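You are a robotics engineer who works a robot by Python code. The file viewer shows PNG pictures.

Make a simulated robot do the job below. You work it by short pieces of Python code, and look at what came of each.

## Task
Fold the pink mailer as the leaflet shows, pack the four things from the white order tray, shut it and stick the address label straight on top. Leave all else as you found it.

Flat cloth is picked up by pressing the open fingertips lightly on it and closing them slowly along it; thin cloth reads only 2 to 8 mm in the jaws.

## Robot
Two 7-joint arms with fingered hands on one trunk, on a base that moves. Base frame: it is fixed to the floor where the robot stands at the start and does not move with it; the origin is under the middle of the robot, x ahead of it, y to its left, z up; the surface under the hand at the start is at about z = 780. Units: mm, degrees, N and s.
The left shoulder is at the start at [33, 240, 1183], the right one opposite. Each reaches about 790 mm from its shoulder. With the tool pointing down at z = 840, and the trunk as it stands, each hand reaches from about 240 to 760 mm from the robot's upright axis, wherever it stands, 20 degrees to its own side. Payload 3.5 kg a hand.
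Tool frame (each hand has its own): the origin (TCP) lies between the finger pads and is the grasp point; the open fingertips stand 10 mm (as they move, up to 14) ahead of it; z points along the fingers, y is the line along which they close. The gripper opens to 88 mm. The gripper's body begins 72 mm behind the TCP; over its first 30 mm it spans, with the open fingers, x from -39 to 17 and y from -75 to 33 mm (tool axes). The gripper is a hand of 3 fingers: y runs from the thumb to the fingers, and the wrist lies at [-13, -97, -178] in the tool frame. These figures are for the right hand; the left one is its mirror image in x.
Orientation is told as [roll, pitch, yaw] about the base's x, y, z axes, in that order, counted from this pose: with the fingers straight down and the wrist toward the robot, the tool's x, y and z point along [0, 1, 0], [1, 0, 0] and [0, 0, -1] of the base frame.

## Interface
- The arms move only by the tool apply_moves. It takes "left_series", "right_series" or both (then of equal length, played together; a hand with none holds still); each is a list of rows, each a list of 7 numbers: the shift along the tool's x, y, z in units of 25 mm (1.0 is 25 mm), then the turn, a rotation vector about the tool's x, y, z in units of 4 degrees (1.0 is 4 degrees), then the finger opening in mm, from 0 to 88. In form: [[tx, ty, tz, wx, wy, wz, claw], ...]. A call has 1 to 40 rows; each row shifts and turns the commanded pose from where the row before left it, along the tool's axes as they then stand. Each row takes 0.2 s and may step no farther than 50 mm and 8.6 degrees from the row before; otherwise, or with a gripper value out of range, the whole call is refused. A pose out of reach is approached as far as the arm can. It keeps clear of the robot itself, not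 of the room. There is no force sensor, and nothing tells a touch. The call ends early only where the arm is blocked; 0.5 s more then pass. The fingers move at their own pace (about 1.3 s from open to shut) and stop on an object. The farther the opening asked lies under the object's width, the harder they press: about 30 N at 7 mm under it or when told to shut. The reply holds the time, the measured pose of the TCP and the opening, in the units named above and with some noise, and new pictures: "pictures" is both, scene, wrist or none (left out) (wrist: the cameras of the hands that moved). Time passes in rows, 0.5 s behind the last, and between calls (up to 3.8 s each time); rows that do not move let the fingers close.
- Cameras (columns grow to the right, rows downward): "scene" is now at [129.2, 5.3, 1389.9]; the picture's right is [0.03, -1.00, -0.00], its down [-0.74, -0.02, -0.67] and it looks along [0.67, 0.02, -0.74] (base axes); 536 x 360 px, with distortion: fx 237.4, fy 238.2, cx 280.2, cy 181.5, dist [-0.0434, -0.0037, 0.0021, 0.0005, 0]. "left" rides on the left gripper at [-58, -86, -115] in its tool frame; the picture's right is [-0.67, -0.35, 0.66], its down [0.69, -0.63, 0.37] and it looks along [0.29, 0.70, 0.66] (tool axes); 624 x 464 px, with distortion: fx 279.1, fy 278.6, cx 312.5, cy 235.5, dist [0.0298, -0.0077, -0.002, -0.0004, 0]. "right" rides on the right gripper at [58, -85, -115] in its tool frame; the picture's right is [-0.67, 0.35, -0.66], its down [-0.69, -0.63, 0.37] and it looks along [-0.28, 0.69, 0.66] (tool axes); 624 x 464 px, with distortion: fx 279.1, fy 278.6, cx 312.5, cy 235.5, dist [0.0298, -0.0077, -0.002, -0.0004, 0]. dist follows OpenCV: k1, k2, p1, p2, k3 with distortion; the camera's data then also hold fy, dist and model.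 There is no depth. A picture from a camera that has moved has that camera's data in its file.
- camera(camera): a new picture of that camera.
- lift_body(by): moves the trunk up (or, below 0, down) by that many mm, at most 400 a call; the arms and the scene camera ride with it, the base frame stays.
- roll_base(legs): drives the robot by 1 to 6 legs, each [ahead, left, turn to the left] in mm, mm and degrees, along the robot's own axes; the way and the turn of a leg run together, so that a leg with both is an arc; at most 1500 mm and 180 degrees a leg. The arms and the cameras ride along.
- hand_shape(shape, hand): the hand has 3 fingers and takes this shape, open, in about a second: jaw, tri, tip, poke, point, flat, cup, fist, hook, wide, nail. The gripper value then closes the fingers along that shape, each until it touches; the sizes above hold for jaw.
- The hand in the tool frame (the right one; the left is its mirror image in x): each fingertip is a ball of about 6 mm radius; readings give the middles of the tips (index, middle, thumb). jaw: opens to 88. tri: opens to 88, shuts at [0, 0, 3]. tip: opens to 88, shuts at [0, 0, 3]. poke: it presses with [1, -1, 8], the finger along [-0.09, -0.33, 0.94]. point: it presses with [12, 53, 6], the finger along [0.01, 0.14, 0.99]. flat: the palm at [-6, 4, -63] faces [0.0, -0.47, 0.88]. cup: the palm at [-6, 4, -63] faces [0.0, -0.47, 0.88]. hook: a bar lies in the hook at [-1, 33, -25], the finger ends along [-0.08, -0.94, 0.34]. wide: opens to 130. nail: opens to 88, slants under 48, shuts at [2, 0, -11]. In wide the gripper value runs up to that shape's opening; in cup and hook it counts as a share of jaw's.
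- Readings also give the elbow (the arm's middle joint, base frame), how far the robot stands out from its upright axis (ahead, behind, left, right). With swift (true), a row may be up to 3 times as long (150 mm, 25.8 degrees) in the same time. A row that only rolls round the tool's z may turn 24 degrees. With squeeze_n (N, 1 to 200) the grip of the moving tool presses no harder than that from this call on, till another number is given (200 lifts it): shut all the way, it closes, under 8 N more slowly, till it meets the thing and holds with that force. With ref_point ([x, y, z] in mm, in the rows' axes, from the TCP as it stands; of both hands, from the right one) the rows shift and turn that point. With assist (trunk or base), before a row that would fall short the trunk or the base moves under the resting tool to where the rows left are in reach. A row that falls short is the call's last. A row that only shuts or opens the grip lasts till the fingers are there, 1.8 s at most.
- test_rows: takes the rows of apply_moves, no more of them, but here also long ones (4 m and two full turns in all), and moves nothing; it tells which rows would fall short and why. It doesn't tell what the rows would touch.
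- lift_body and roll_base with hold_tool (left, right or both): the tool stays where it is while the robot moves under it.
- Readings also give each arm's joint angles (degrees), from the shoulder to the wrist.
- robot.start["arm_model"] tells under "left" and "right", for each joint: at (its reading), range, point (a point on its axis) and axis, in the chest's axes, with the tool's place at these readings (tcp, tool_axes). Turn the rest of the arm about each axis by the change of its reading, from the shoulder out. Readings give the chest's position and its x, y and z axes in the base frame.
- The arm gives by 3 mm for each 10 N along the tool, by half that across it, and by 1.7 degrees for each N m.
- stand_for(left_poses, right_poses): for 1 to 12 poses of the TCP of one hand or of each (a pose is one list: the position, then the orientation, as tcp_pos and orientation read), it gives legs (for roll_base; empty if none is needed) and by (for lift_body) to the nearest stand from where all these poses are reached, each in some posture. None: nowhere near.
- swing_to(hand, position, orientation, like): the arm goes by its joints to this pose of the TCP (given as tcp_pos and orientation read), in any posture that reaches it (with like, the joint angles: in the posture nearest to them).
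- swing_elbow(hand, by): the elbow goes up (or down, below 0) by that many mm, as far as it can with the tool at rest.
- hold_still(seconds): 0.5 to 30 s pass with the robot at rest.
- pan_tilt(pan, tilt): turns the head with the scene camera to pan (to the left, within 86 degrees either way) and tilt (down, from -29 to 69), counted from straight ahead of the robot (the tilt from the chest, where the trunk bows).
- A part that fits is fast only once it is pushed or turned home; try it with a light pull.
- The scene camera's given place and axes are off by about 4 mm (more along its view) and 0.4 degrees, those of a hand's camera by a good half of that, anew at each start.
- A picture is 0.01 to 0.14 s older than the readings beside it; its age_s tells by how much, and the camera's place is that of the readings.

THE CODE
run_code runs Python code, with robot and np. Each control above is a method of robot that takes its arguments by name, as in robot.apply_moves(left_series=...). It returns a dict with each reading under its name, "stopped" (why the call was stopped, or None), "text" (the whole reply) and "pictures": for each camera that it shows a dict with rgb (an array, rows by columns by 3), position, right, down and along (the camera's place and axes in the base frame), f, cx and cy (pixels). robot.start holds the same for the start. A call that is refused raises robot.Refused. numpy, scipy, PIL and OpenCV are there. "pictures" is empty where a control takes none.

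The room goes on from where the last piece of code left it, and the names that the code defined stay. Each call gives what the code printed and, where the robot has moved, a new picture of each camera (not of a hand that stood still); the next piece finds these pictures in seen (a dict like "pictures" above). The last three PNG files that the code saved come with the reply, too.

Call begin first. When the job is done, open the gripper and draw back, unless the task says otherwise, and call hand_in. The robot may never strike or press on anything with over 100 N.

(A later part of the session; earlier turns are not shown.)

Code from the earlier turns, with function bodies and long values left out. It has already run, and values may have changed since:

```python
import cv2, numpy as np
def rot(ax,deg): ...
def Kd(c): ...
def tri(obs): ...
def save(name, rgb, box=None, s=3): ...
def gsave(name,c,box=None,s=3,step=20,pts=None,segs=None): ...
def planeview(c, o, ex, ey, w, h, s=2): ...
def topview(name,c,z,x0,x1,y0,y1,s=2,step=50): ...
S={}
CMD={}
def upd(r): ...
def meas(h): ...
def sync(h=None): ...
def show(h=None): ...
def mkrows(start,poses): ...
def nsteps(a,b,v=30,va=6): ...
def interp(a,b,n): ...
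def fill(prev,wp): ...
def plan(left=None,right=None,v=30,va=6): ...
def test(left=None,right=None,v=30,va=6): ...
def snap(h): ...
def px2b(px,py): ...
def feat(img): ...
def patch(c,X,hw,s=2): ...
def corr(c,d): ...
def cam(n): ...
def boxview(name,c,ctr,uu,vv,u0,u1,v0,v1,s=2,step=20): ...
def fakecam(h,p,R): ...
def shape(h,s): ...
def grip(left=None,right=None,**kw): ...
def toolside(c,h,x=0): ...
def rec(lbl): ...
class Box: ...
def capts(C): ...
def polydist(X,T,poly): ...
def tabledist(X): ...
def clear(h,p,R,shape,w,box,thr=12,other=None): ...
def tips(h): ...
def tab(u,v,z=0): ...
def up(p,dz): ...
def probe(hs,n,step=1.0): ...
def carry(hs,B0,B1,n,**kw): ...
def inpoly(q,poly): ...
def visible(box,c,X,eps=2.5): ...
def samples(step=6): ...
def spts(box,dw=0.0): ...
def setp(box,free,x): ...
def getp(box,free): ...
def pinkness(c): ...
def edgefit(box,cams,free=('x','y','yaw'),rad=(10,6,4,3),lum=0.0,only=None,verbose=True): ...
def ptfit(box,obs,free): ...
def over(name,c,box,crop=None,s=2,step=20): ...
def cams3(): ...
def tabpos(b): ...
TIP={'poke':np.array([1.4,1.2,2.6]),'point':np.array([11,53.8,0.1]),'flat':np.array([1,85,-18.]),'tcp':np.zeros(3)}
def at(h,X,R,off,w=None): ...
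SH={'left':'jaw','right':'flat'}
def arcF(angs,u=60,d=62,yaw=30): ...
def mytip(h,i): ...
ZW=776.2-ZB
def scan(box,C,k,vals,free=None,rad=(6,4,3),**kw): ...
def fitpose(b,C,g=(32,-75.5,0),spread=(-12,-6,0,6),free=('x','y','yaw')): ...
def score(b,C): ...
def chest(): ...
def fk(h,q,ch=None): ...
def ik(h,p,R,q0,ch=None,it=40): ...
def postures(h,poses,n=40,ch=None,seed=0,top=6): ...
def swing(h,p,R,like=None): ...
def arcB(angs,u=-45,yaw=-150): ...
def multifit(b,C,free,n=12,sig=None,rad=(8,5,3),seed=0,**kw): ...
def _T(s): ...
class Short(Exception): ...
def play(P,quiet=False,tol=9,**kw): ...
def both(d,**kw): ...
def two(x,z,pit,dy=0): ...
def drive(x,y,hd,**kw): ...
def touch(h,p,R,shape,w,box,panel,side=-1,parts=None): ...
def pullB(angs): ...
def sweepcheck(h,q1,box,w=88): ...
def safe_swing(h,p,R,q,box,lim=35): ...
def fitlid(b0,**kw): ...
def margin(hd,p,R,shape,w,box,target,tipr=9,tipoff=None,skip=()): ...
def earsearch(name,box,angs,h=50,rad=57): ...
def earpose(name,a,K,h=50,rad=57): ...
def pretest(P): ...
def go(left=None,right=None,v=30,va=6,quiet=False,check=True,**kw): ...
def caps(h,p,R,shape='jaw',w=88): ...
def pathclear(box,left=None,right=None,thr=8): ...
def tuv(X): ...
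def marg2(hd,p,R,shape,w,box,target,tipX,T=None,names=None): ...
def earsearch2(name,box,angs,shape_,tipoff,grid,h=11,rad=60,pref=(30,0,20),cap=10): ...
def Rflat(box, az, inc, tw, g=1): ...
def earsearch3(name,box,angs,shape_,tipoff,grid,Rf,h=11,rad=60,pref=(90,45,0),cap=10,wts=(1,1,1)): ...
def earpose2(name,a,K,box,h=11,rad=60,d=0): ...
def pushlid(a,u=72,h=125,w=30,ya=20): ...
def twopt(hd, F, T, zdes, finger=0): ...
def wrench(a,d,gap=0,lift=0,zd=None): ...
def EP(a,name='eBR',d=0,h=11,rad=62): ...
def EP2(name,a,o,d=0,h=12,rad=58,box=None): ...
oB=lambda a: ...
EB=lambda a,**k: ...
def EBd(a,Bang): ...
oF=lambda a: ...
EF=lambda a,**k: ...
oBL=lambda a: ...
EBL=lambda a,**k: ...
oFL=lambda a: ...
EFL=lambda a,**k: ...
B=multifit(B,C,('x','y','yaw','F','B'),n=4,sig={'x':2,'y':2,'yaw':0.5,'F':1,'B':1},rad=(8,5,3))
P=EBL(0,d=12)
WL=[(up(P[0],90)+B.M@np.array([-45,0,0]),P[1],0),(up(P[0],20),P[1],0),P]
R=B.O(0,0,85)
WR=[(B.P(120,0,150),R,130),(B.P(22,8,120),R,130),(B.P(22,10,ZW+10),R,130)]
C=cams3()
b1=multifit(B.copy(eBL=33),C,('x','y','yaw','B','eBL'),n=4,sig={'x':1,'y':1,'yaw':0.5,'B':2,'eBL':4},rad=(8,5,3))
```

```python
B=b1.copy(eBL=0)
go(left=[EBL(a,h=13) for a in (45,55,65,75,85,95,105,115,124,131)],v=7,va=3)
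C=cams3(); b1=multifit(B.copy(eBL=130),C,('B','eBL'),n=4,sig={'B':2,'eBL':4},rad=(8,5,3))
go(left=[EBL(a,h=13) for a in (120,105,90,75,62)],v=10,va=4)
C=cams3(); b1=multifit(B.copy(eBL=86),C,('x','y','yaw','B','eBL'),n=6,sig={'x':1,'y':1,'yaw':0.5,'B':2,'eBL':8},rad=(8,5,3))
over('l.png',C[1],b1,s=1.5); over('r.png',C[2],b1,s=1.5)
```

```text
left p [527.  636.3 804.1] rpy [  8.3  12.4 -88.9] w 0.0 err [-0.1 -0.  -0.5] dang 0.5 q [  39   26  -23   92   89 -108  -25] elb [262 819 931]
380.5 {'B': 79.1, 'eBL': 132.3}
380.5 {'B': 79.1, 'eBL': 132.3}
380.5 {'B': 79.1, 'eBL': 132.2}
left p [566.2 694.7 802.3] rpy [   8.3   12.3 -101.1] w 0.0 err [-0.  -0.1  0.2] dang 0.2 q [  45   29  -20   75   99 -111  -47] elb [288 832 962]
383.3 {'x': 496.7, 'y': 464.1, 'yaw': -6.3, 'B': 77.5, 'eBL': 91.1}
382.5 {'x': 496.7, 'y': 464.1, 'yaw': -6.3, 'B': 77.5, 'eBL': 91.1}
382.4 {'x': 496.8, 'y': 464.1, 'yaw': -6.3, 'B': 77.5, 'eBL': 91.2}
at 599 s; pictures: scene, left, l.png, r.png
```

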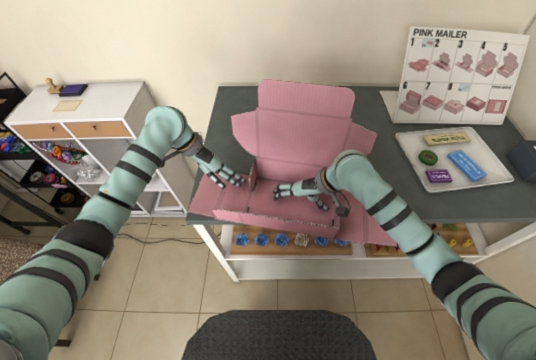

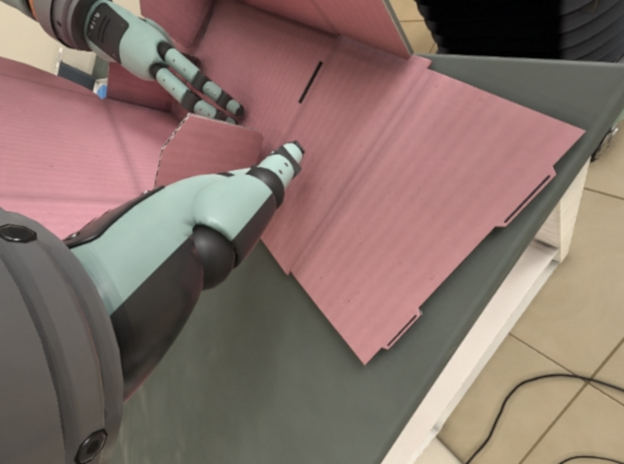

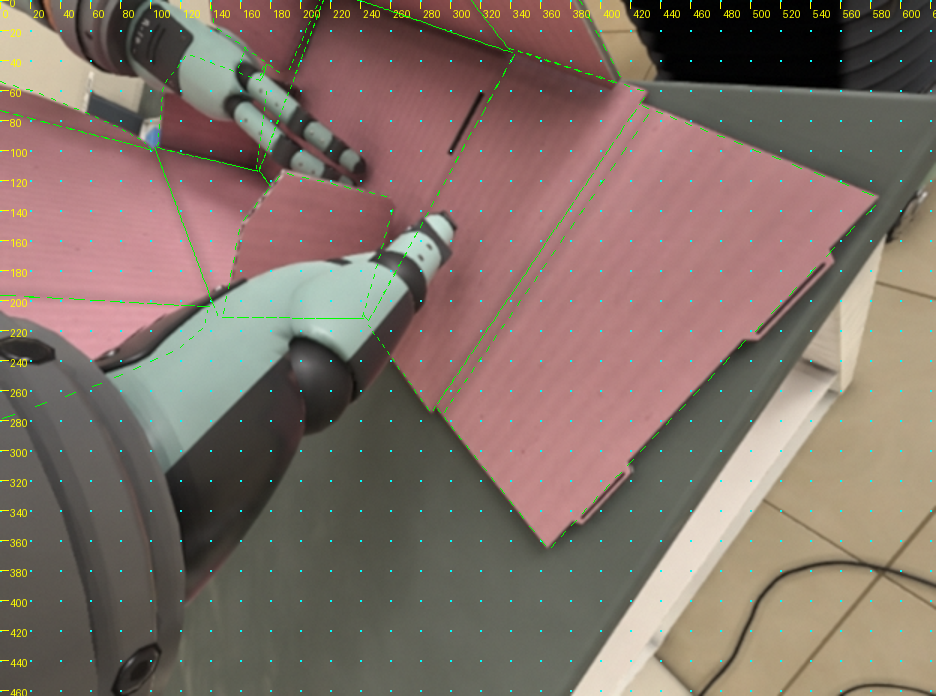

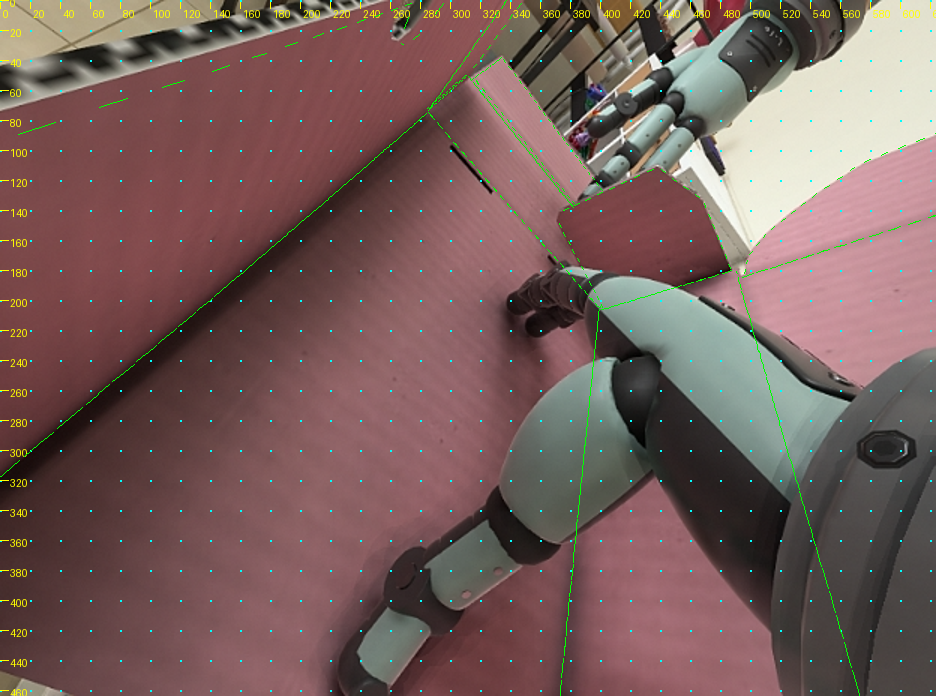

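```python
B=b1.copy(F=86.5)
P=EFL(0,d=11)
W=[(CMD['left'][0]+B.M@np.array([-40,0,40]),),(B.P(-300,-40,90),Rflat(B,70,40,-15,-1),0),(P[0]+B.M@np.array([-45,-5,25]),P[1],0),P]
pathclear(B,left=W,thr=15)
for a in (0,45,90,120,130):
    Q=EFL(a); print(a,[np.round(B.inv(Q[0]+Q[1]@(TIP[k]*[-1,1,1]))) for k in ('flatI','flat')],clear('left',Q[0],Q[1],'flat',0,B.copy(eFL=a),thr=15,other=('right',*meas('right'),'wide',130)))
go(left=W[:3],v=22); go(left=W[3:],v=8); print(tips('left'))
go(left=[EFL(a) for a in (0,8,16,25,35)],v=5,va=3)
C=cams3(); b1=multifit(B.copy(eFL=33),C,('x','y','yaw','F','eFL'),n=4,sig={'x':1,'y':1,'yaw':0.5,'F':2,'eFL':4},rad=(8,5,3))
over('l.png',C[1],b1,s=1.5)
```

```text
clear: {('left', 'eFL'): (('mid', 11.1), '27/27'), ('left', 'SL'): (('mid', 13.2), '27/27'), ('left', 'table'): (('mid', 13.6), '27/27')}
0 [array([-176., -103.,   15.]), array([-176.,  -82.,   13.])] {'eFL': ('mid', 0.1), 'SL': ('mid', 5.9), 'table': ('mid', 7.3)}
45 [array([-166.,  -61.,   19.]), array([-164.,  -40.,   15.])] {'eFL': ('mid', 0.1), 'SL': ('mid', 6.9), 'table': ('mid', 8.9)}
90 [array([-134.,  -36.,   21.]), array([-125.,  -17.,   16.])] {'base': ('mid', 8.6), 'eFL': ('mid', 0.1), 'SL': ('mid', 8.0), 'table': ('mid', 10.0)}
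120 [array([-106.,  -34.,   20.]), array([-93., -18.,  15.])] {'base': ('mid', 6.9), 'eFL': ('mid', 0.1), 'table': ('mid', 8.9)}
130 [array([-97., -36.,  19.]), array([-82., -22.,  14.])] {'base': ('mid', 6.1), 'eFL': ('mid', 0.1), 'table': ('mid', 8.1), 'hand': ('mid', 'index', 35.8)}
left p [397.5 780.8 827.7] rpy [ 12.7  17.1 -76.4] w 0.0 err [ 0.8 -0.5  0.4] dang 0.2 q [  10   47   -6  124   93 -108  -18] elb [107 928 945]
left p [396.9 735.2 801.7] rpy [ 12.6  17.2 -76.4] w 0.0 err [ 0.2 -0.8 -0.6] dang 0.2 q [  11   41  -14  124   84 -108  -14] elb [114 901 921]
[[402.3 650.1 796.3]
 [423.3 646.1 793.3]
 [370.  671.2 817.7]]
left p [450.4 725.6 813.8] rpy [ 11.3  22.6 -83.8] w 0.0 err [-1.5 -0.2  0. ] dang 0.3 q [  26   40  -20  114   89 -114  -14] elb [193 890 936]
384.7 {'x': 496.1, 'y': 463.2, 'yaw': -6.3, 'F': 87.8, 'eFL': 34.9}
380.3 {'x': 496.8, 'y': 463.1, 'yaw': -6.2, 'F': 87.1, 'eFL': 34.9}
380.1 {'x': 496.8, 'y': 463.1, 'yaw': -6.2, 'F': 87.1, 'eFL': 34.8}
at 608 s; pictures: scene, left, l.png
```

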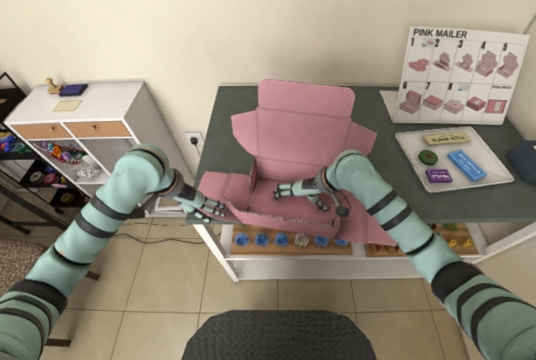

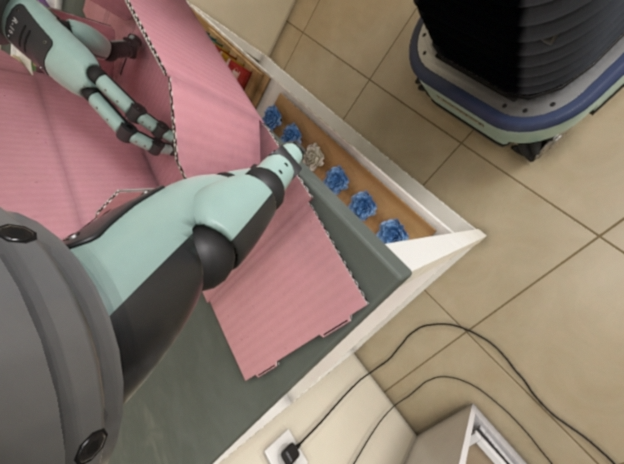

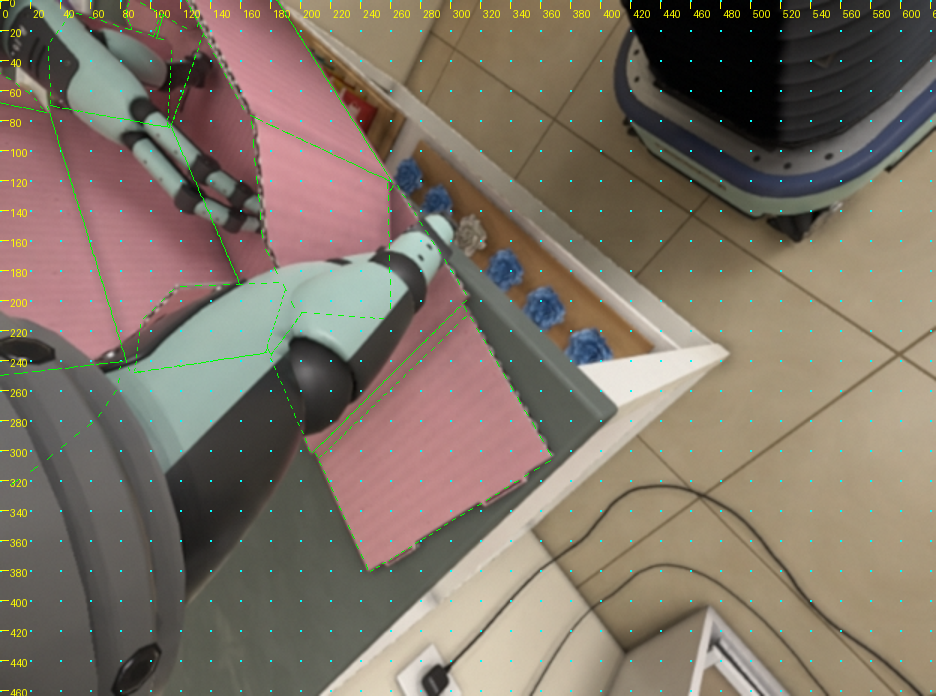

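```python
go(left=[EFL(a) for a in (45,55,65,75,85,95,105,115,124,131)],v=7,va=3)
C=cams3(); b1=multifit(B.copy(eFL=130),C,('F','eFL'),n=4,sig={'F':2,'eFL':4},rad=(8,5,3))
go(left=[EFL(a) for a in (120,105,90,75,62)],v=10,va=4)
go(left=[(CMD['left'][0]+B.M@np.array([-60,10,50]),)],v=20)
C=cams3(); b1=multifit(B.copy(eFL=88),C,('x','y','yaw','F','eFL','B','eBL'),n=6,sig={'x':1,'y':1,'yaw':0.5,'F':2,'eFL':6,'B':1,'eBL':3},rad=(8,5,3))
over('l.png',C[1],b1,s=1.5); over('r.png',C[2],b1,s=1.5)
```

```text
left p [528.3 620.6 822.5] rpy [  10.5   27.9 -125.1] w 0.0 err [-0.8 -1.   1.1] dang 0.3 q [  46   26  -32   93   95 -123  -44] elb [291 809 954]
401.2 {'F': 88.7, 'eFL': 133.7}
401.2 {'F': 88.7, 'eFL': 133.6}
401.1 {'F': 88.7, 'eFL': 133.6}
left p [483.5 707.8 819.4] rpy [ 10.9  25.6 -92.4] w 0.0 err [0.4 1.7 0.1] dang 0.1 q [  34   38  -25  107   92 -118  -19] elb [233 874 943]
left p [499.8 765.1 869.2] rpy [ 10.8  25.5 -92.4] w 0.0 err [ 0.2  0.5 -0.1] dang 0.0 q [  37   46  -19  105  104 -121  -22] elb [240 909 982]
414.1 {'x': 495.0, 'y': 464.3, 'yaw': -6.4, 'F': 88.1, 'eFL': 89.9, 'B': 77.0, 'eBL': 93.7}
414.0 {'x': 495.0, 'y': 464.4, 'yaw': -6.4, 'F': 88.1, 'eFL': 89.8, 'B': 77.0, 'eBL': 93.7}
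413.9 {'x': 495.0, 'y': 464.4, 'yaw': -6.4, 'F': 88.2, 'eFL': 89.8, 'B': 77.0, 'eBL': 93.6}
at 618 s; pictures: scene, left, l.png, r.png
```

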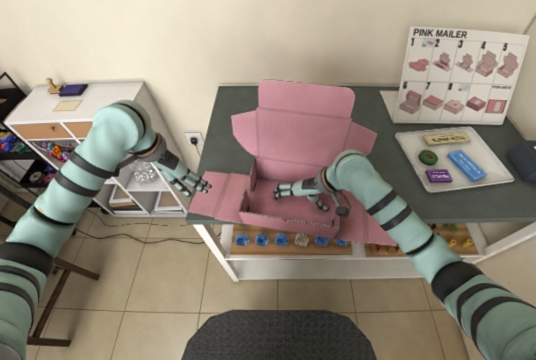

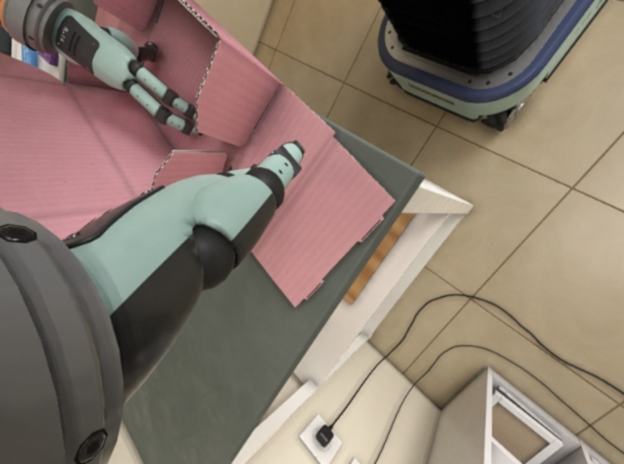

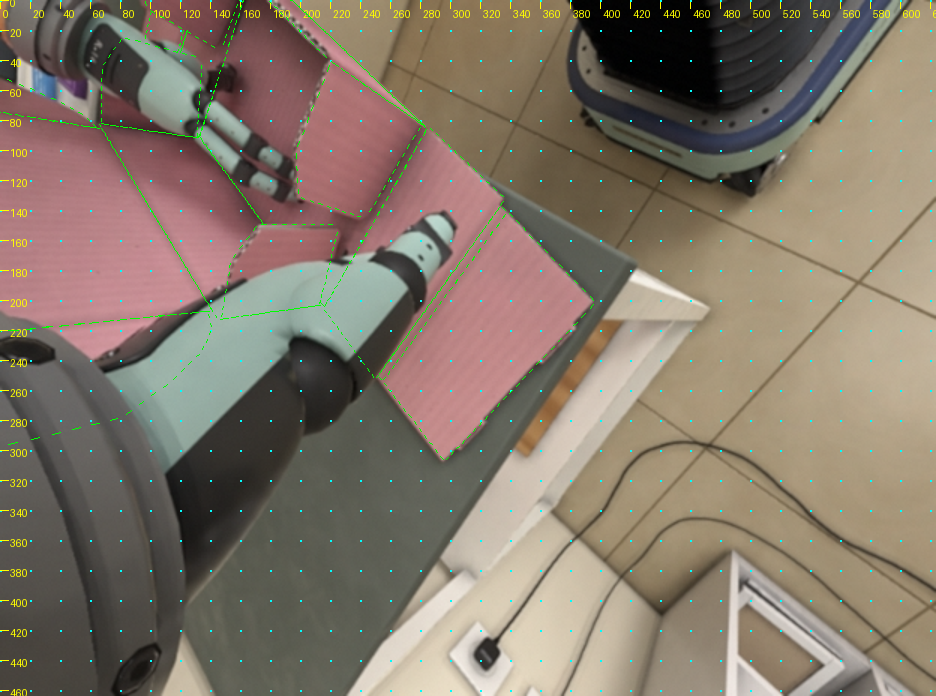

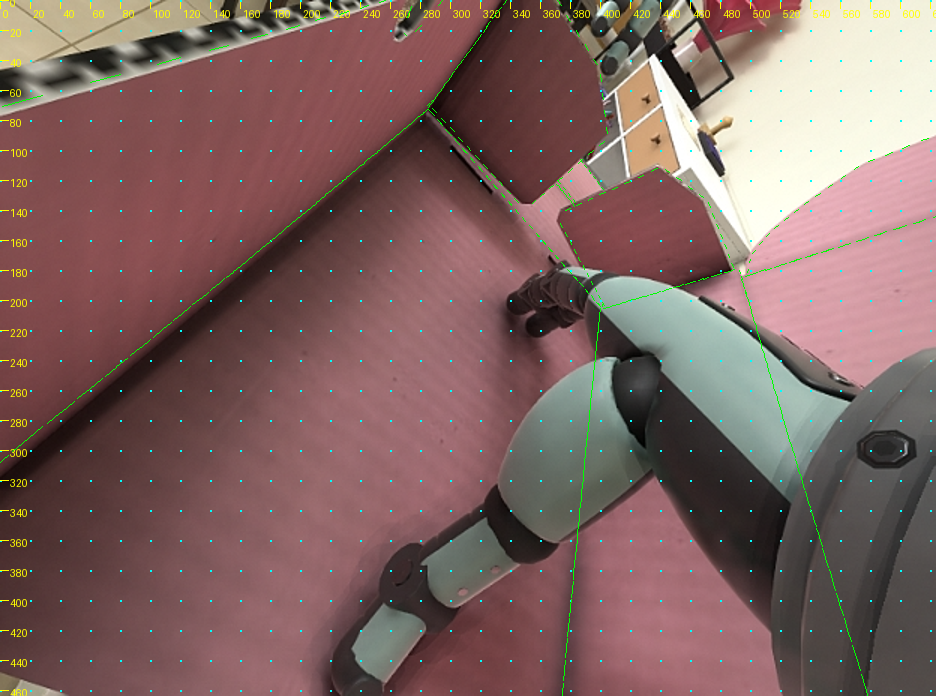

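```python
B=b1.copy()
go(right=[(up(CMD['right'][0],14),)],v=5,quiet=True)
W=[(B.P(20,5,125),),(B.P(150,-10,170),B.O(0,0,80),130),(B.P(290,-10,160),B.O(0,-10,80),130)]
pathclear(B,right=W,thr=15)
go(right=W,v=25)
shape('right','jaw'); SH['right']='jaw'; sync('right'); CMD['right'][2]=88
go(left=[(B.P(-290,-10,170),B.O(0,0,-75),0)],v=25)
shape('left','wide'); SH['left']='wide'; sync('left'); CMD['left'][2]=130
def sidebox(box,g,s,f):
    k='R' if g>0 else 'L'; return box.copy(**{'S'+k:s,'T'+k:f/2,'I'+k:f/2})
def rollpose(box,g,s,f,v0=-35,d=0,yaw=None,beta=None,rho=None,tgap=None):
    k='R' if g>0 else 'L'; b=sidebox(box,g,s,f); t=s+f
    rho=np.interp(t,[0,90,180,270],[60,58,50,42]) if rho is None else rho
    beta=np.interp(t,[0,45,90,135,180,225,270],[68,58,48,38,25,10,0]) if beta is None else beta
    ya=np.interp(t,[0,60],[78,90]) if yaw is None else yaw
    R=box.O(0,-beta,ya*g); F=b.pt('I'+k,g*(202.5+rho),v0,-7.2-d)
    w=88.
    if f>0:
        tg=np.interp(f,[0,45,80,100],[70,30,5,0]) if tgap is None else tgap
        ey=box.M.T@R[:,1]; uF=box.inv(F)[0]*g
        w=float(np.clip((127.9+tg-uF)/abs(ey[0])-12,0,88))
    p=F-R@np.array([-2*g,w/2+6,2.5])
    if t<40: p=touch('right' if g>0 else 'left',p,R,'jaw',w,b,'I'+k)-b.T()['I'+k][:3,2]*d
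    return (p,R,w)
Bq=B.copy(B=83); hold=(B.P(-28,8,ZW-6.5),B.O(0,0,-72))
print(clear('left',*hold,'wide',130,sidebox(Bq,1,90,115),thr=25))
for s,f in [(0,0),(20,0),(45,0),(70,0),(90,0),(90,30),(90,60),(90,90),(90,110),(90,130),(90,150),(90,165),(90,180)]:
    P=rollpose(Bq,1,s,f); b=sidebox(Bq,1,s,f)
    print(s,f,np.round(P[0]),round(P[2]),'F',np.round(B.inv(P[0]+P[1]@[-2,P[2]/2+6,2.5])),'T',np.round(B.inv(P[0]+P[1]@[0,-P[2]/2-6,1.5])),clear('right',P[0],P[1],'jaw',P[2],b,thr=12,other=('left',*hold,'wide',130)))
```

```text
clear: {('right', 'eBR'): (('thumb', 13.0), '1/35')}
right p [452.9 176.6 944.7] rpy [  0.2 -10.2  73.5] w 130.0 err [ 0.1 -0.7  3. ] dang 0.3 q [  10   55   15  114  130 -104  -13] elb [177 -12 986]
left p [518.  753.8 953.9] rpy [  0.   -0.3 -81.3] w 0.0 err [0.6 0.1 2.2] dang 0.3 q [  44   50  -12   92  129 -116  -13] elb [ 256  921 1023]
{'base': ('index', -6.8), 'F': ('cam', 11.3), 'eBL': ('thumb', 20.3), 'eFL': ('thumb', 15.3), 'SL': ('thumb', 16.8), 'IR': ('index', 20.2), 'table': ('thumb', -6.5)}
0 0 [422. 188. 723.] 88 F [262. -35. -14.] T [ 300.  -45. -106.] {'IR': ('index', 0.1)}
20 0 [424. 190. 777.] 88 F [257. -35.  39.] T [302. -43. -50.] {'IR': ('index', 0.1)}
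45 0 [429. 216. 835.] 88 F [225. -35.  95.] T [279. -40.  10.] {'IR': ('index', 0.3)}
70 0 [435. 262. 873.] 88 F [175. -35. 130.] T [237. -37.  51.] {'IR': ('index', 0.7)}
90 0 [440. 306. 886.] 88 F [128. -35. 140.] T [195. -37.  66.] {'IR': ('index', 0.8)}
90 30 [443. 333. 884.] 86 F [ 98. -35. 133.] T [172. -37.  69.] {'IR': ('index', 0.8)}
90 60 [446. 356. 874.] 74 F [ 75. -35. 114.] T [148. -37.  67.] {'IR': ('mid', 0.3)}
90 90 [447. 370. 856.] 59 F [ 66. -35.  87.] T [131. -37.  58.] {'eFR': ('thumb', 4.5), 'SR': ('thumb', 2.7), 'TR': ('thumb', 12.0), 'IR': ('index', -0.3)}
90 110 [447. 370. 844.] 51 F [ 68. -35.  70.] T [128. -37.  51.] {'eFR': ('thumb', 1.9), 'SR': ('thumb', 0.1), 'TR': ('thumb', 10.8), 'IR': ('index', -0.4)}
90 130 [447. 367. 833.] 42 F [ 75. -35.  54.] T [128. -37.  44.] {'eFR': ('thumb', 1.8), 'SR': ('thumb', 0.0), 'TR': ('thumb', 10.5), 'IR': ('mid', -0.5)}
90 150 [446. 362. 824.] 30 F [ 86. -35.  42.] T [128. -37.  39.] {'eFR': ('thumb', 1.4), 'SR': ('thumb', -0.4), 'TR': ('thumb', 8.2), 'IR': ('index', -0.6)}
90 165 [446. 357. 820.] 20 F [ 96. -35.  37.] T [128. -37.  36.] {'eFR': ('thumb', 0.9), 'SR': ('thumb', -0.9), 'TR': ('thumb', 7.4), 'IR': ('mid', -0.8)}
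90 180 [445. 352. 818.] 9 F [107. -35.  34.] T [128. -37.  35.] {'eFR': ('thumb', 0.3), 'SR': ('thumb', -1.5), 'TR': ('thumb', 7.0), 'IR': ('mid', -1.2)}
at 627 s; pictures: scene, right, left
```

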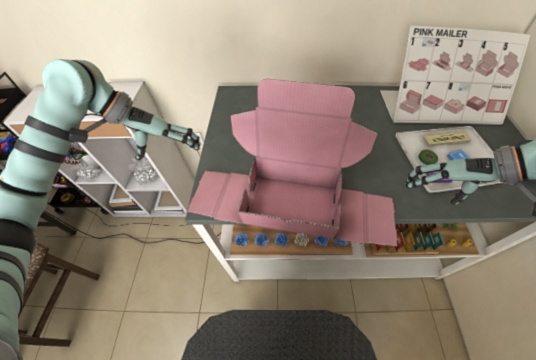

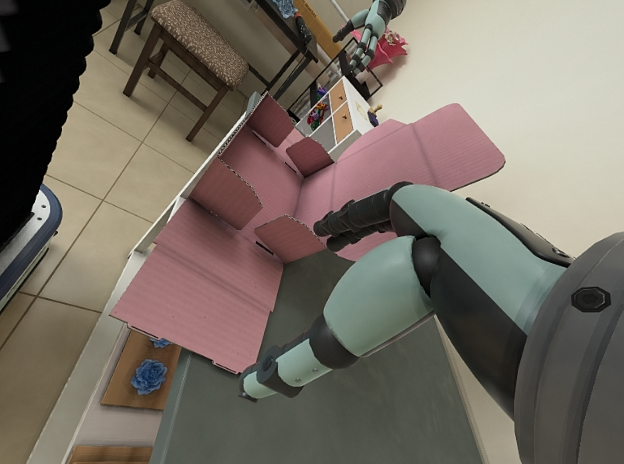

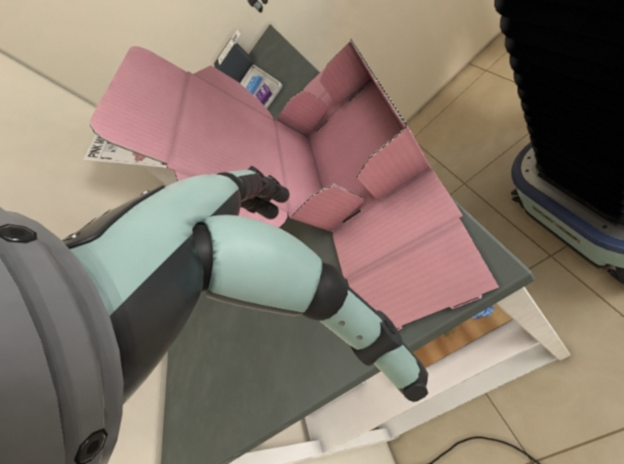

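```python
q=np.array(S['right_joint angles']); print(fk('right',q)[0], S['right_tcp_pos'])
cp=np.array(S['chest position']); ca=np.array(S['chest axes']); print(cp,ca,S['trunk travel left (down, up)'])
for ch in [(cp,ca),(cp,ca.T)]:
    try: print(fk('right',q,ch)[0])
    except Exception as e: print(e)
seq=[(0,0),(30,0),(60,0),(90,0),(90,60),(90,120),(90,180)]
PS=[rollpose(Bq,1,0,0,d=15)[:2]]+[rollpose(Bq,1,s,f)[:2] for s,f in seq]
postures('right',PS,top=3);
```

```text
[452.9 175.2 945.6] [452.6, 177.1, 944.2]
[  54.6  467.  1155.1] [[ 1.   0.1 -0.1]
 [-0.1  1.   0. ]
 [ 0.1  0.   1. ]] [-232.0, 222.0]
[ 452.2  122.4 1050.7]
[452.9 175.2 945.6]
margin 28 [ 17  31 -10  30 -81 130   0] -> [  30   50  -35  115 -130   78  126] elbow [203  88 898] [263  34 971]
margin 20 [ 20  38 -38  30 -53 126  -4] -> [  79   67 -100  116  -97   26  152] elbow [214  71 912] [ 354   32 1153]
margin 15 [ 25  42 -66  31 -29 127 -12] -> [ 103   58 -132  116  -23    2  100] elbow [232  63 926] [ 390   91 1226]
at 627 s; pictures: none, as the robot has not moved
```

```python
RNG=np.array(robot.start['arm_model']['right']['range']); RNGL=np.array(robot.start['arm_model']['left']['range'])
def chest_at(x,y,hd,dz=0):
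    rx,ry,rh=S['robot x, y, heading']; Rz=rot([0,0,1],hd-rh); cp=np.array(S['chest position']); ca=np.array(S['chest axes']).T
    return (np.array([x,y,0])+Rz@(cp-[rx,ry,0])+[0,0,dz],Rz@ca)
def track(h,poses,q0,ch):
    q=np.array(q0,float); out=[]; rg=RNG if h=='right' else RNGL
    for p,R in poses:
        q,e=ik(h,np.array(p,float),R,q,ch); out.append((np.round(q).astype(int),e,min((q-rg[:,0]).min(),(rg[:,1]-q).min())))
    return out
for x,y,hd,dz in [(43,466,4,0),(0,400,4,0),(0,400,4,-80),(-30,350,4,-80),(-30,350,4,-150),(0,330,15,-100),(-20,420,-10,-100),(0,300,25,-100)]:
    ch=chest_at(x,y,hd,dz); o=track('right',PS[::-1],[30,45,-25,105,90,-100,-10],ch)
    l=track('left',[hold],[45,20,-23,74,79,-89,-19],ch)
    print((x,y,hd,dz),'end',o[0][0],'start',o[-1][0],'e %.1f m %.0f'%(max(t[1] for t in o),min(t[2] for t in o)),'| L',l[0][0],'%.1f'%l[0][1])
```

```text
(43, 466, 4, 0) end [ 24  39 -24 115  94 -93  -8] start [  21   18   45   31  163 -158  -56] e 1.7 m 1 | L [ 39  13 -30  84  78 -89 -16] 0.0
(0, 400, 4, 0) end [ 35  29 -29 103  90 -94  -6] start [  21   19   15   33  163 -126  -82] e 0.2 m 1 | L [ 42  17 -24  76  86 -91 -26] 0.1
(0, 400, 4, -80) end [  43   35  -28  110  100 -100    7] start [   9   19   14   68  159 -109  -72] e 0.1 m 5 | L [  47   21  -23   85   93 -101  -12] 0.0
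(-30, 350, 4, -80) end [ 50  26 -31  99  96 -99   5] start [  14   14   12   67  152 -103  -75] e 0.3 m 12 | L [  49   24  -20   77   98 -102  -20] 0.1
(-30, 350, 4, -150) end [  58   30  -31  101  105 -104   15] start [ 11  12  16  85 146 -98 -61] e 0.3 m 18 | L [  54   28  -19   82  106 -110   -9] 0.1
(0, 330, 15, -100) end [  42   38  -27  117   96 -100   20] start [ -4  13  18  87 152 -96 -74] e 0.2 m 12 | L [  56   17  -25   73  100 -105  -21] 0.0
(-20, 420, -10, -100) end [  58   21  -34   91  104 -103   -3] start [  29   16    7   51  156 -114  -68] e 0.3 m 8 | L [  38   33  -15   97   96 -102   -3] 0.0
(0, 300, 25, -100) end [ 35  45 -22 123  93 -98  27] start [-13  10  23  93 154 -92 -79] e 0.2 m 10 | L [  66    8  -26   54  101 -104  -33] 0.1
at 627 s; pictures: none, as the robot has not moved
```

```python
drive(-30,360,4.0); CMD['left'][2]=130; CMD['right'][2]=88
show()
r=upd(robot.lift_body(by=-120,hold_tool='both')); print(r['stopped']); sync(); show()
print(S['chest position'],S['chest axes'],S['trunk travel left (down, up)'],S['robot x, y, heading'],CMD['left'][2],CMD['right'][2])
r=upd(robot.pan_tilt(pan=8,tilt=38))
C=cams3(); B=multifit(B,C,('x','y','yaw','F','B'),n=4,sig={'x':2,'y':2,'yaw':0.5,'F':1,'B':1},rad=(8,5,3))
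over('s.png',C[0],B,s=2)
```

```text
None [-34.7, 357.5, 3.8]
left p [444.9 649.7 952.2] rpy [  0.   -0.1 -81.1] w 129.3 err [0. 0. 0.] dang 0.0 q [  44   50  -12   92  129 -116  -13] elb [ 180  814 1020]
right p [381.4  71.1 943.6] rpy [  0.2 -10.2  73.6] w 80.2 err [0. 0. 0.] dang 0.0 q [  10   55   15  114  130 -104  -13] elb [ 103 -117  985]
None
left p [444.3 650.9 953.5] rpy [  0.1  -0.2 -81.1] w 129.3 err [0. 0. 0.] dang 0.0 q [  62   69   -9  103  150 -118    3] elb [225 861 973]
right p [380.3  72.  945. ] rpy [  0.1 -10.2  73.6] w 80.2 err [0. 0. 0.] dang 0.0 q [  12   74   37  122  152 -103    1] elb [ 143 -161  942]
[32.9, 365.6, 1026.4] [[0.9507, 0.0661, -0.3031], [-0.0692, 0.9976, 0.0003], [0.3024, 0.0207, 0.9529]] [-112.0, 342.0] [-34.6, 357.7, 3.8] 130 88
641.0 {'x': 494.9, 'y': 463.3, 'yaw': -6.1, 'F': 88.5, 'B': 76.8}
640.9 {'x': 494.9, 'y': 463.3, 'yaw': -6.1, 'F': 88.5, 'B': 76.8}
640.9 {'x': 494.9, 'y': 463.3, 'yaw': -6.1, 'F': 88.5, 'B': 76.8}
at 634 s; pictures: scene, right, left, s.png
```

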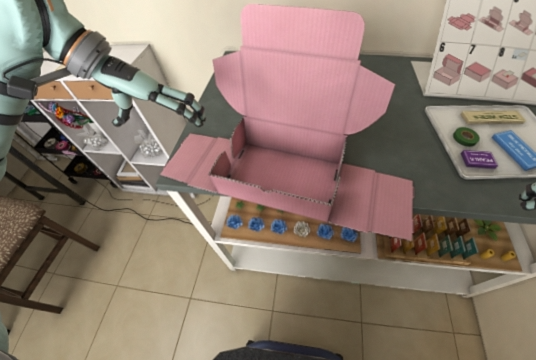

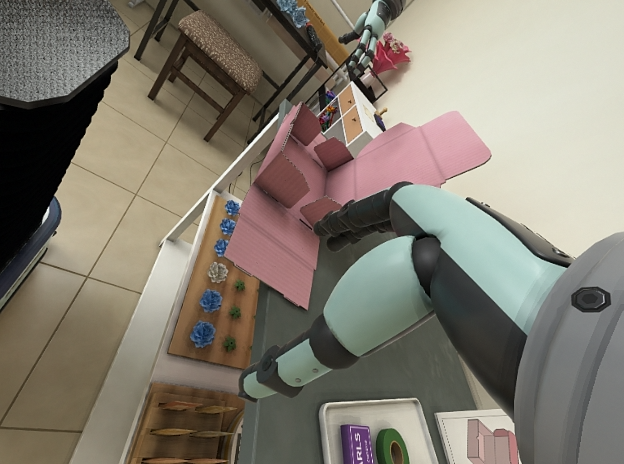

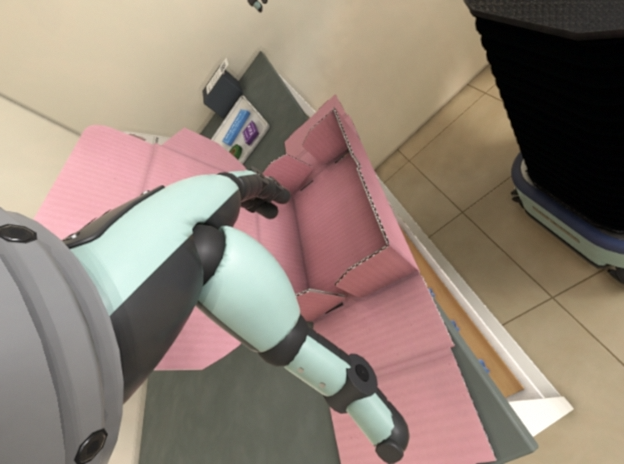

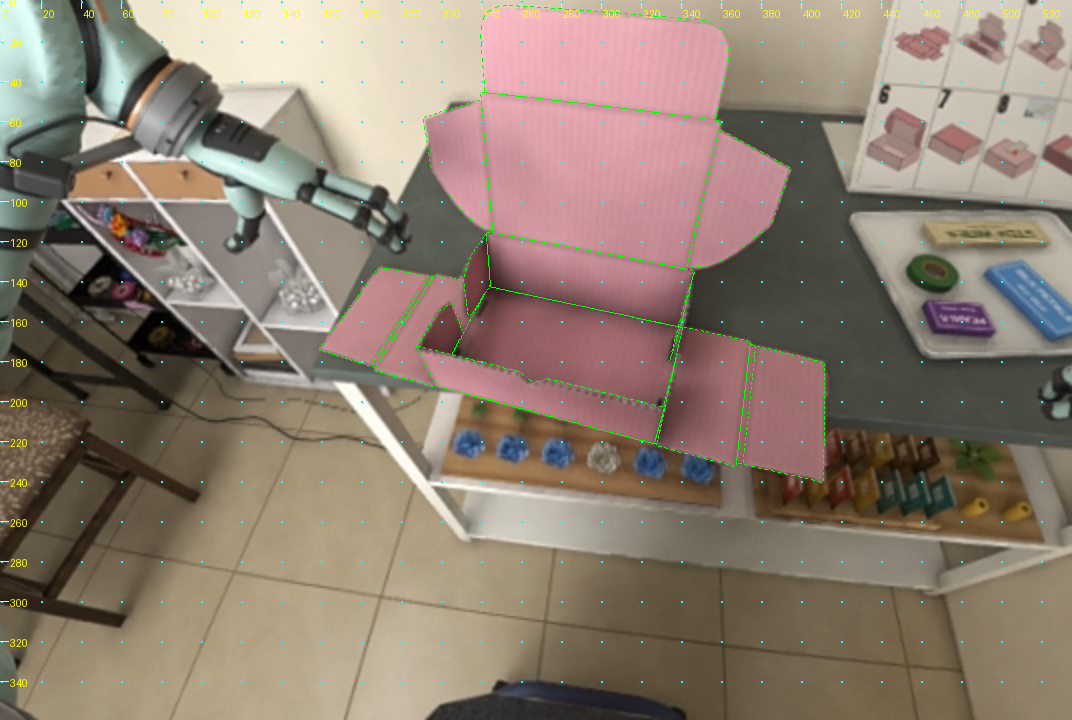

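```python
R=B.O(0,0,-72); WLh=[(B.P(-100,-5,170),R,130),(B.P(-28,5,120),R,130),(B.P(-28,8,ZW+10),R,130)]
pathclear(B,left=WLh,thr=15)
go(left=WLh,v=22); go(left=[(B.P(-28,8,ZW+1),)],v=5); go(left=[(B.P(-28,8,ZW-7.5),)],v=3); print(tips('left'))
a0=B.a['B']
WW=[(B.P(230,20,240),B.O(0,-10,55),46),wrench(a0,2,9,45),wrench(a0,2,9,0)]
pathclear(B,right=WW,thr=15)
print(clear('left',*meas('left'),'wide',130,B.copy(B=93,lid=4),thr=25))
r=test(right=WW+[wrench(a,10,0) for a in (80,87,94)])
```

```text
clear: {('left', 'eFL'): (('thumb', 14.3), '23/27'), ('left', 'base'): (('thumb', 7.6), '27/27'), ('left', 'table'): (('thumb', 9.6), '27/27')}
left p [504.3 489.6 784.3] rpy [  0.   -0.1 -78. ] w 129.3 err [-1.5 -0.7 -1.9] dang 0.1 q [  60   37  -24   99  108 -103    1] elb [283 747 852]
left p [504.9 490.2 777.6] rpy [  0.1  -0.2 -78. ] w 129.3 err [-0.9 -0.1  0.4] dang 0.2 q [  59   37  -24   98  106 -103   -1] elb [278 743 846]
left p [506.  488.6 774.7] rpy [  0.3  -0.8 -77.9] w 130.1 err [ 0.2 -1.7  6. ] dang 0.9 q [  58   36  -24   98  106 -102   -2] elb [275 740 845]
[[516.1 418.8 787.5]
 [530.  420.3 788.4]
 [490.9 558.  787.7]]
clear: {('right', 'tuck'): (('index', 12.7), '31/33'), ('right', 'lid'): (('index', 11.1), '32/33'), ('right', 'dR'): (('index', 5.9), '31/33')}
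{'base': ('thumb', -4.9), 'F': ('cam', 14.6), 'lid': ('wrist', 20.8), 'eBL': ('thumb', 19.0), 'eFL': ('thumb', 16.1), 'SL': ('thumb', 18.5), 'dL': ('wrist', 21.5), 'table': ('thumb', -2.9)}
every row is in reach
right fingertips at the last pose, as now bent (base frame): [[559.0, 354.0, 988.0], [570.0, 346.0, 987.0], [504.0, 280.0, 949.0]]
at 642 s; pictures: scene, left
```

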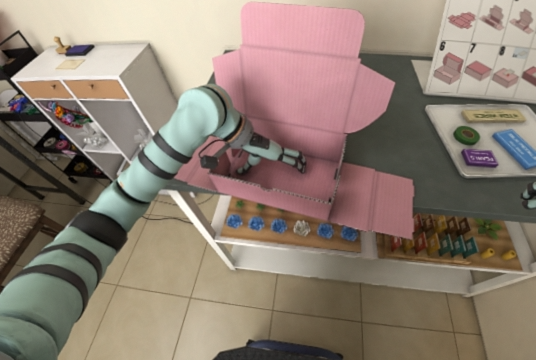

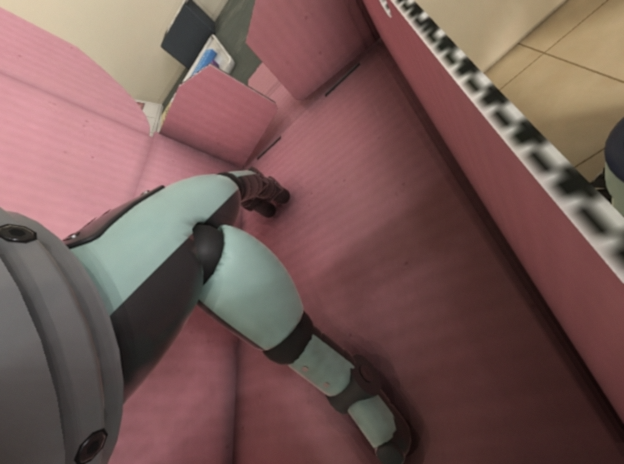

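```python
go(right=WW[:2],v=25); go(right=WW[2:],v=12)
go(right=[wrench(a,12,0) for a in (78,82,86,90,93)],v=7,va=4)
r=upd(robot.hold_still(seconds=3))
C=cams3(); b1=multifit(B.copy(B=92.5),C,('B','lid','dR'),n=3,sig={'B':1,'lid':1,'dR':2},rad=(8,5,3))
go(right=[wrench(a,6,3) for a in (90,87,84)]+[wrench(83,2,9)],v=5,va=3)
C=cams3(); b1=multifit(B.copy(B=84),C,('B','lid','dR'),n=3,sig={'B':2,'lid':1,'dR':2},rad=(8,5,3)); over('r.png',C[2],b1,s=1.5)
```

```text
right p [ 590.2  300.1 1010.6] rpy [  4.8 -10.1  37.4] w 44.9 err [ 0.3  0.5 -1.3] dang 0.2 q [ 92  59 -39  99 102 -87  52] elb [ 370  -15 1037]
right p [594.4 308.3 966.8] rpy [  4.8 -10.2  37.4] w 44.9 err [ 0.6  1.1 -0.9] dang 0.3 q [ 87  57 -40 101  96 -83  52] elb [ 371  -17 1010]
right p [537.3 314.7 969.6] rpy [  0.3 -23.2  48.4] w 37.5 err [ 2.   0.4 -0.9] dang 0.1 q [ 74  61 -30 120  86 -71  46] elb [338 -51 975]
350.0 {'B': 90.3, 'lid': 6.7, 'dR': 3.9}
349.9 {'B': 90.3, 'lid': 6.7, 'dR': 4.0}
349.8 {'B': 90.3, 'lid': 6.7, 'dR': 3.8}
right p [573.7 309.6 968.9] rpy [  3.  -14.4  38.5] w 43.6 err [ 0.2  0.3 -1.9] dang 0.3 q [ 84  59 -38 109  90 -81  55] elb [361 -29 998]
355.4 {'B': 84.4, 'lid': 2.0, 'dR': 3.7}
354.1 {'B': 84.4, 'lid': 2.0, 'dR': 0.7}
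354.0 {'B': 84.4, 'lid': 2.0, 'dR': 0.7}
at 657 s; pictures: scene, right, r.png
```

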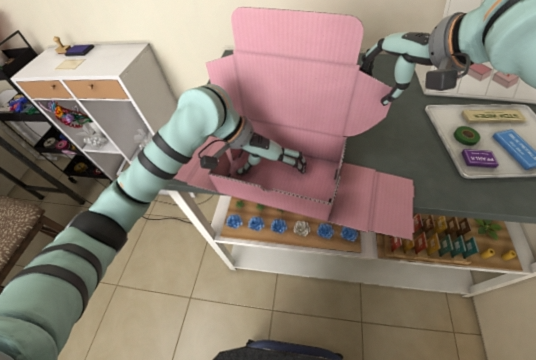

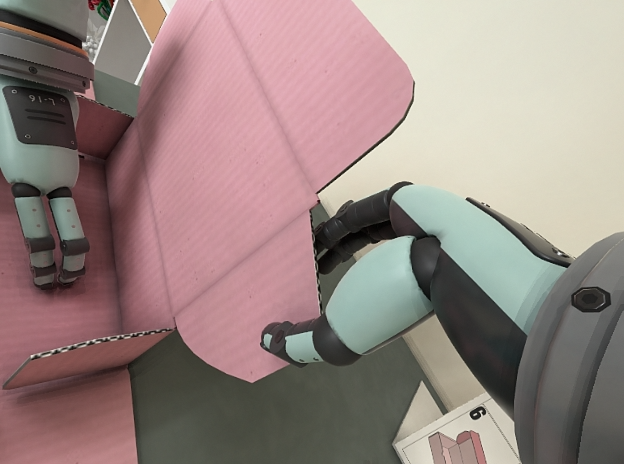

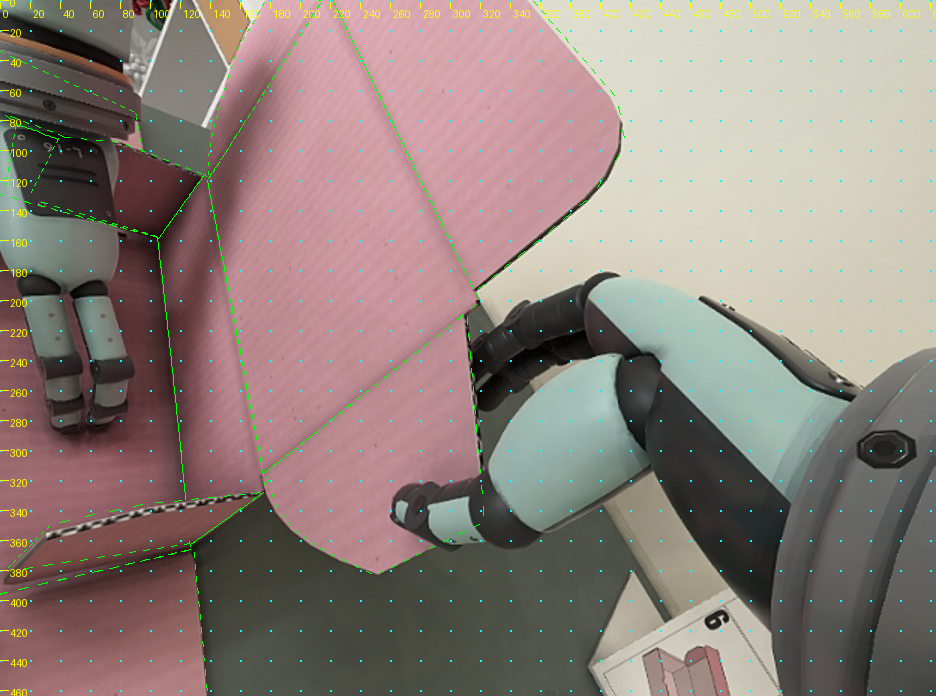

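```python
B=b1.copy(dR=0.7,eBR=89)
go(right=[wrench(84.4,2,9)],v=6,quiet=True); go(right=[wrench(84.4,2,9,45)],v=15,quiet=True)
RP=lambda s,f,**k:rollpose(B,1,s,f,**k)
P=RP(0,0,d=12); R=P[1]
W=[(B.P(250,10,230),B.O(0,-20,60),60),(B.P(320,-50,130),B.O(0,-50,72),88),(P[0]+B.M@np.array([45,-12,70]),R,88),(P[0]+B.M@np.array([45,-12,0]),R,88),P]
pathclear(B,right=W,thr=30)
seq=[(0,0),(15,0),(30,0),(45,0),(60,0),(75,0),(90,0),(90,30),(90,60),(90,90),(90,120),(90,150),(90,180)]
r=test(right=W+[RP(*s) for s in seq],v=45,va=8)
```

```text
clear: {('right', 'lid'): (('index', 24.1), '1/44'), ('right', 'tuck'): (('index', 21.2), '1/44'), ('right', 'dR'): (('index', 25.1), '1/44'), ('right', 'IR'): (('index', 11.8), '44/44'), ('right', 'table'): (('mid', 24.1), '44/44')}
every row is in reach
right fingertips at the last pose, as now bent (base frame): [[443.0, 379.0, 814.0], [457.0, 378.0, 814.0], [442.0, 322.0, 815.0]]
at 659 s; pictures: scene, right
```

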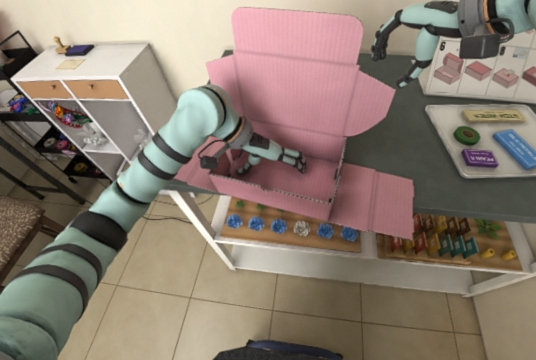

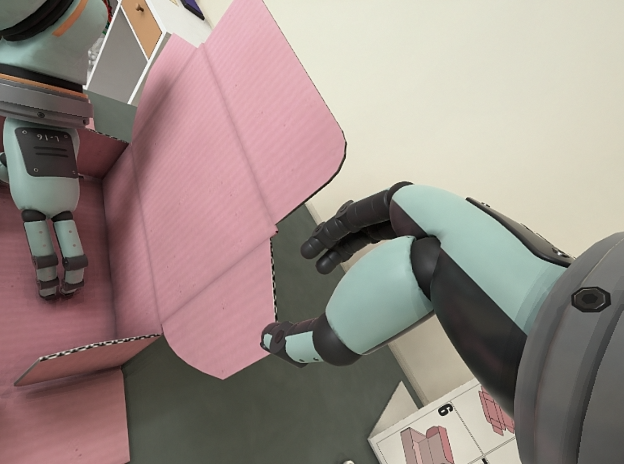

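```python
go(right=W[:3],v=25); go(right=W[3:4],v=15)
c=cam('right'); over('r.png',c,B,s=1.5)
```

```text
right p [407.8 142.6 779.9] rpy [ -0.4 -68.3  72.1] w 82.9 err [ 0.7 -0.5 -0.7] dang 0.4 q [  6  25  20 103 158 -92 -58] elb [ 73  -6 742]
right p [408.  143.2 709.1] rpy [ -0.2 -68.1  72.1] w 82.9 err [ 0.9  0.1 -1.5] dang 0.1 q [   8   22   17   89  160 -100  -65] elb [ 81  13 733]
at 664 s; pictures: scene, right, r.png
```

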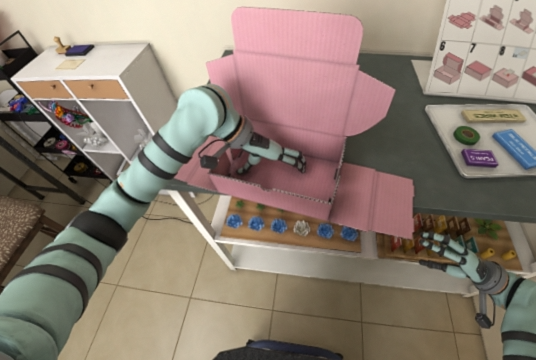

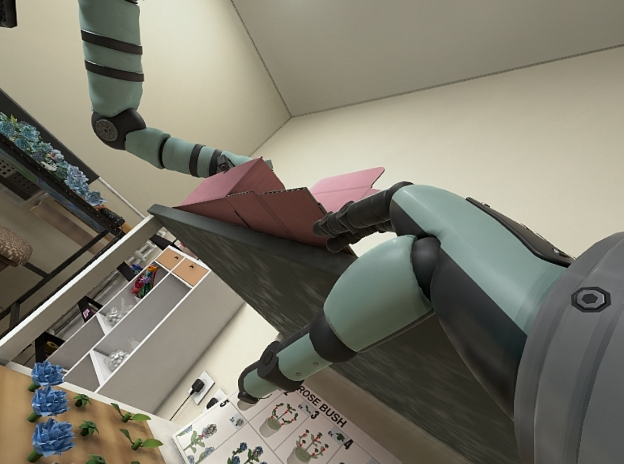

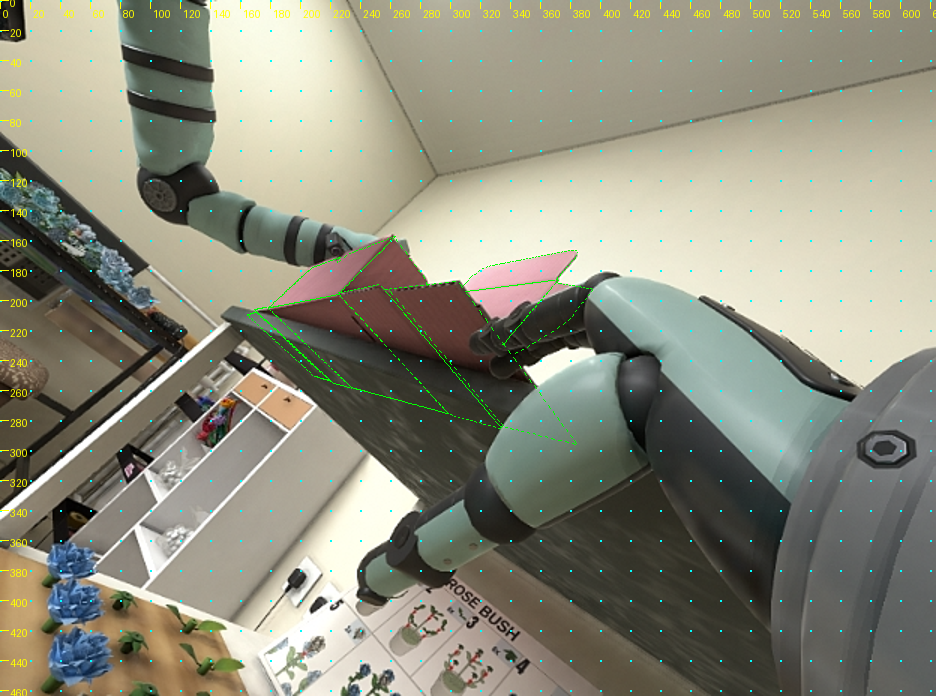

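```python
go(right=W[4:],v=10)
go(right=[RP(s,0) for s in (0,5,10,20,30,38,45)],v=8,va=3)
C=cams3(); b1=multifit(sidebox(B,1,42,3),C,('x','y','yaw','SR','IR','B','F'),n=4,sig={'x':1,'y':1,'yaw':0.5,'SR':3,'IR':3,'B':1,'F':1},rad=(8,5,3))
over('s.png',C[0],b1,crop=(190,60,450,260),s=4)
```

```text
right p [425.9 186.4 711.1] rpy [ -0.1 -68.   72.1] w 82.9 err [ 2.1 -0.2  0.5] dang 0.1 q [ 11  18  15  91 153 -95 -66] elb [ 92  32 725]
right p [430.5 216.5 835. ] rpy [  0.2 -58.1  80.6] w 83.3 err [ 0.8  1.5 -0.2] dang 0.2 q [ 18  31  12 112 143 -83 -42] elb [140 -18 753]
366.9 {'x': 492.7, 'y': 462.3, 'yaw': -6.0, 'SR': 43.8, 'IR': 6.1, 'B': 84.5, 'F': 90.0}
366.3 {'x': 492.7, 'y': 462.4, 'yaw': -6.0, 'SR': 43.7, 'IR': 6.2, 'B': 84.3, 'F': 90.0}
359.8 {'x': 492.7, 'y': 462.1, 'yaw': -6.0, 'SR': 43.7, 'IR': 6.6, 'B': 84.4, 'F': 88.3}
at 670 s; pictures: scene, right, s.png
```

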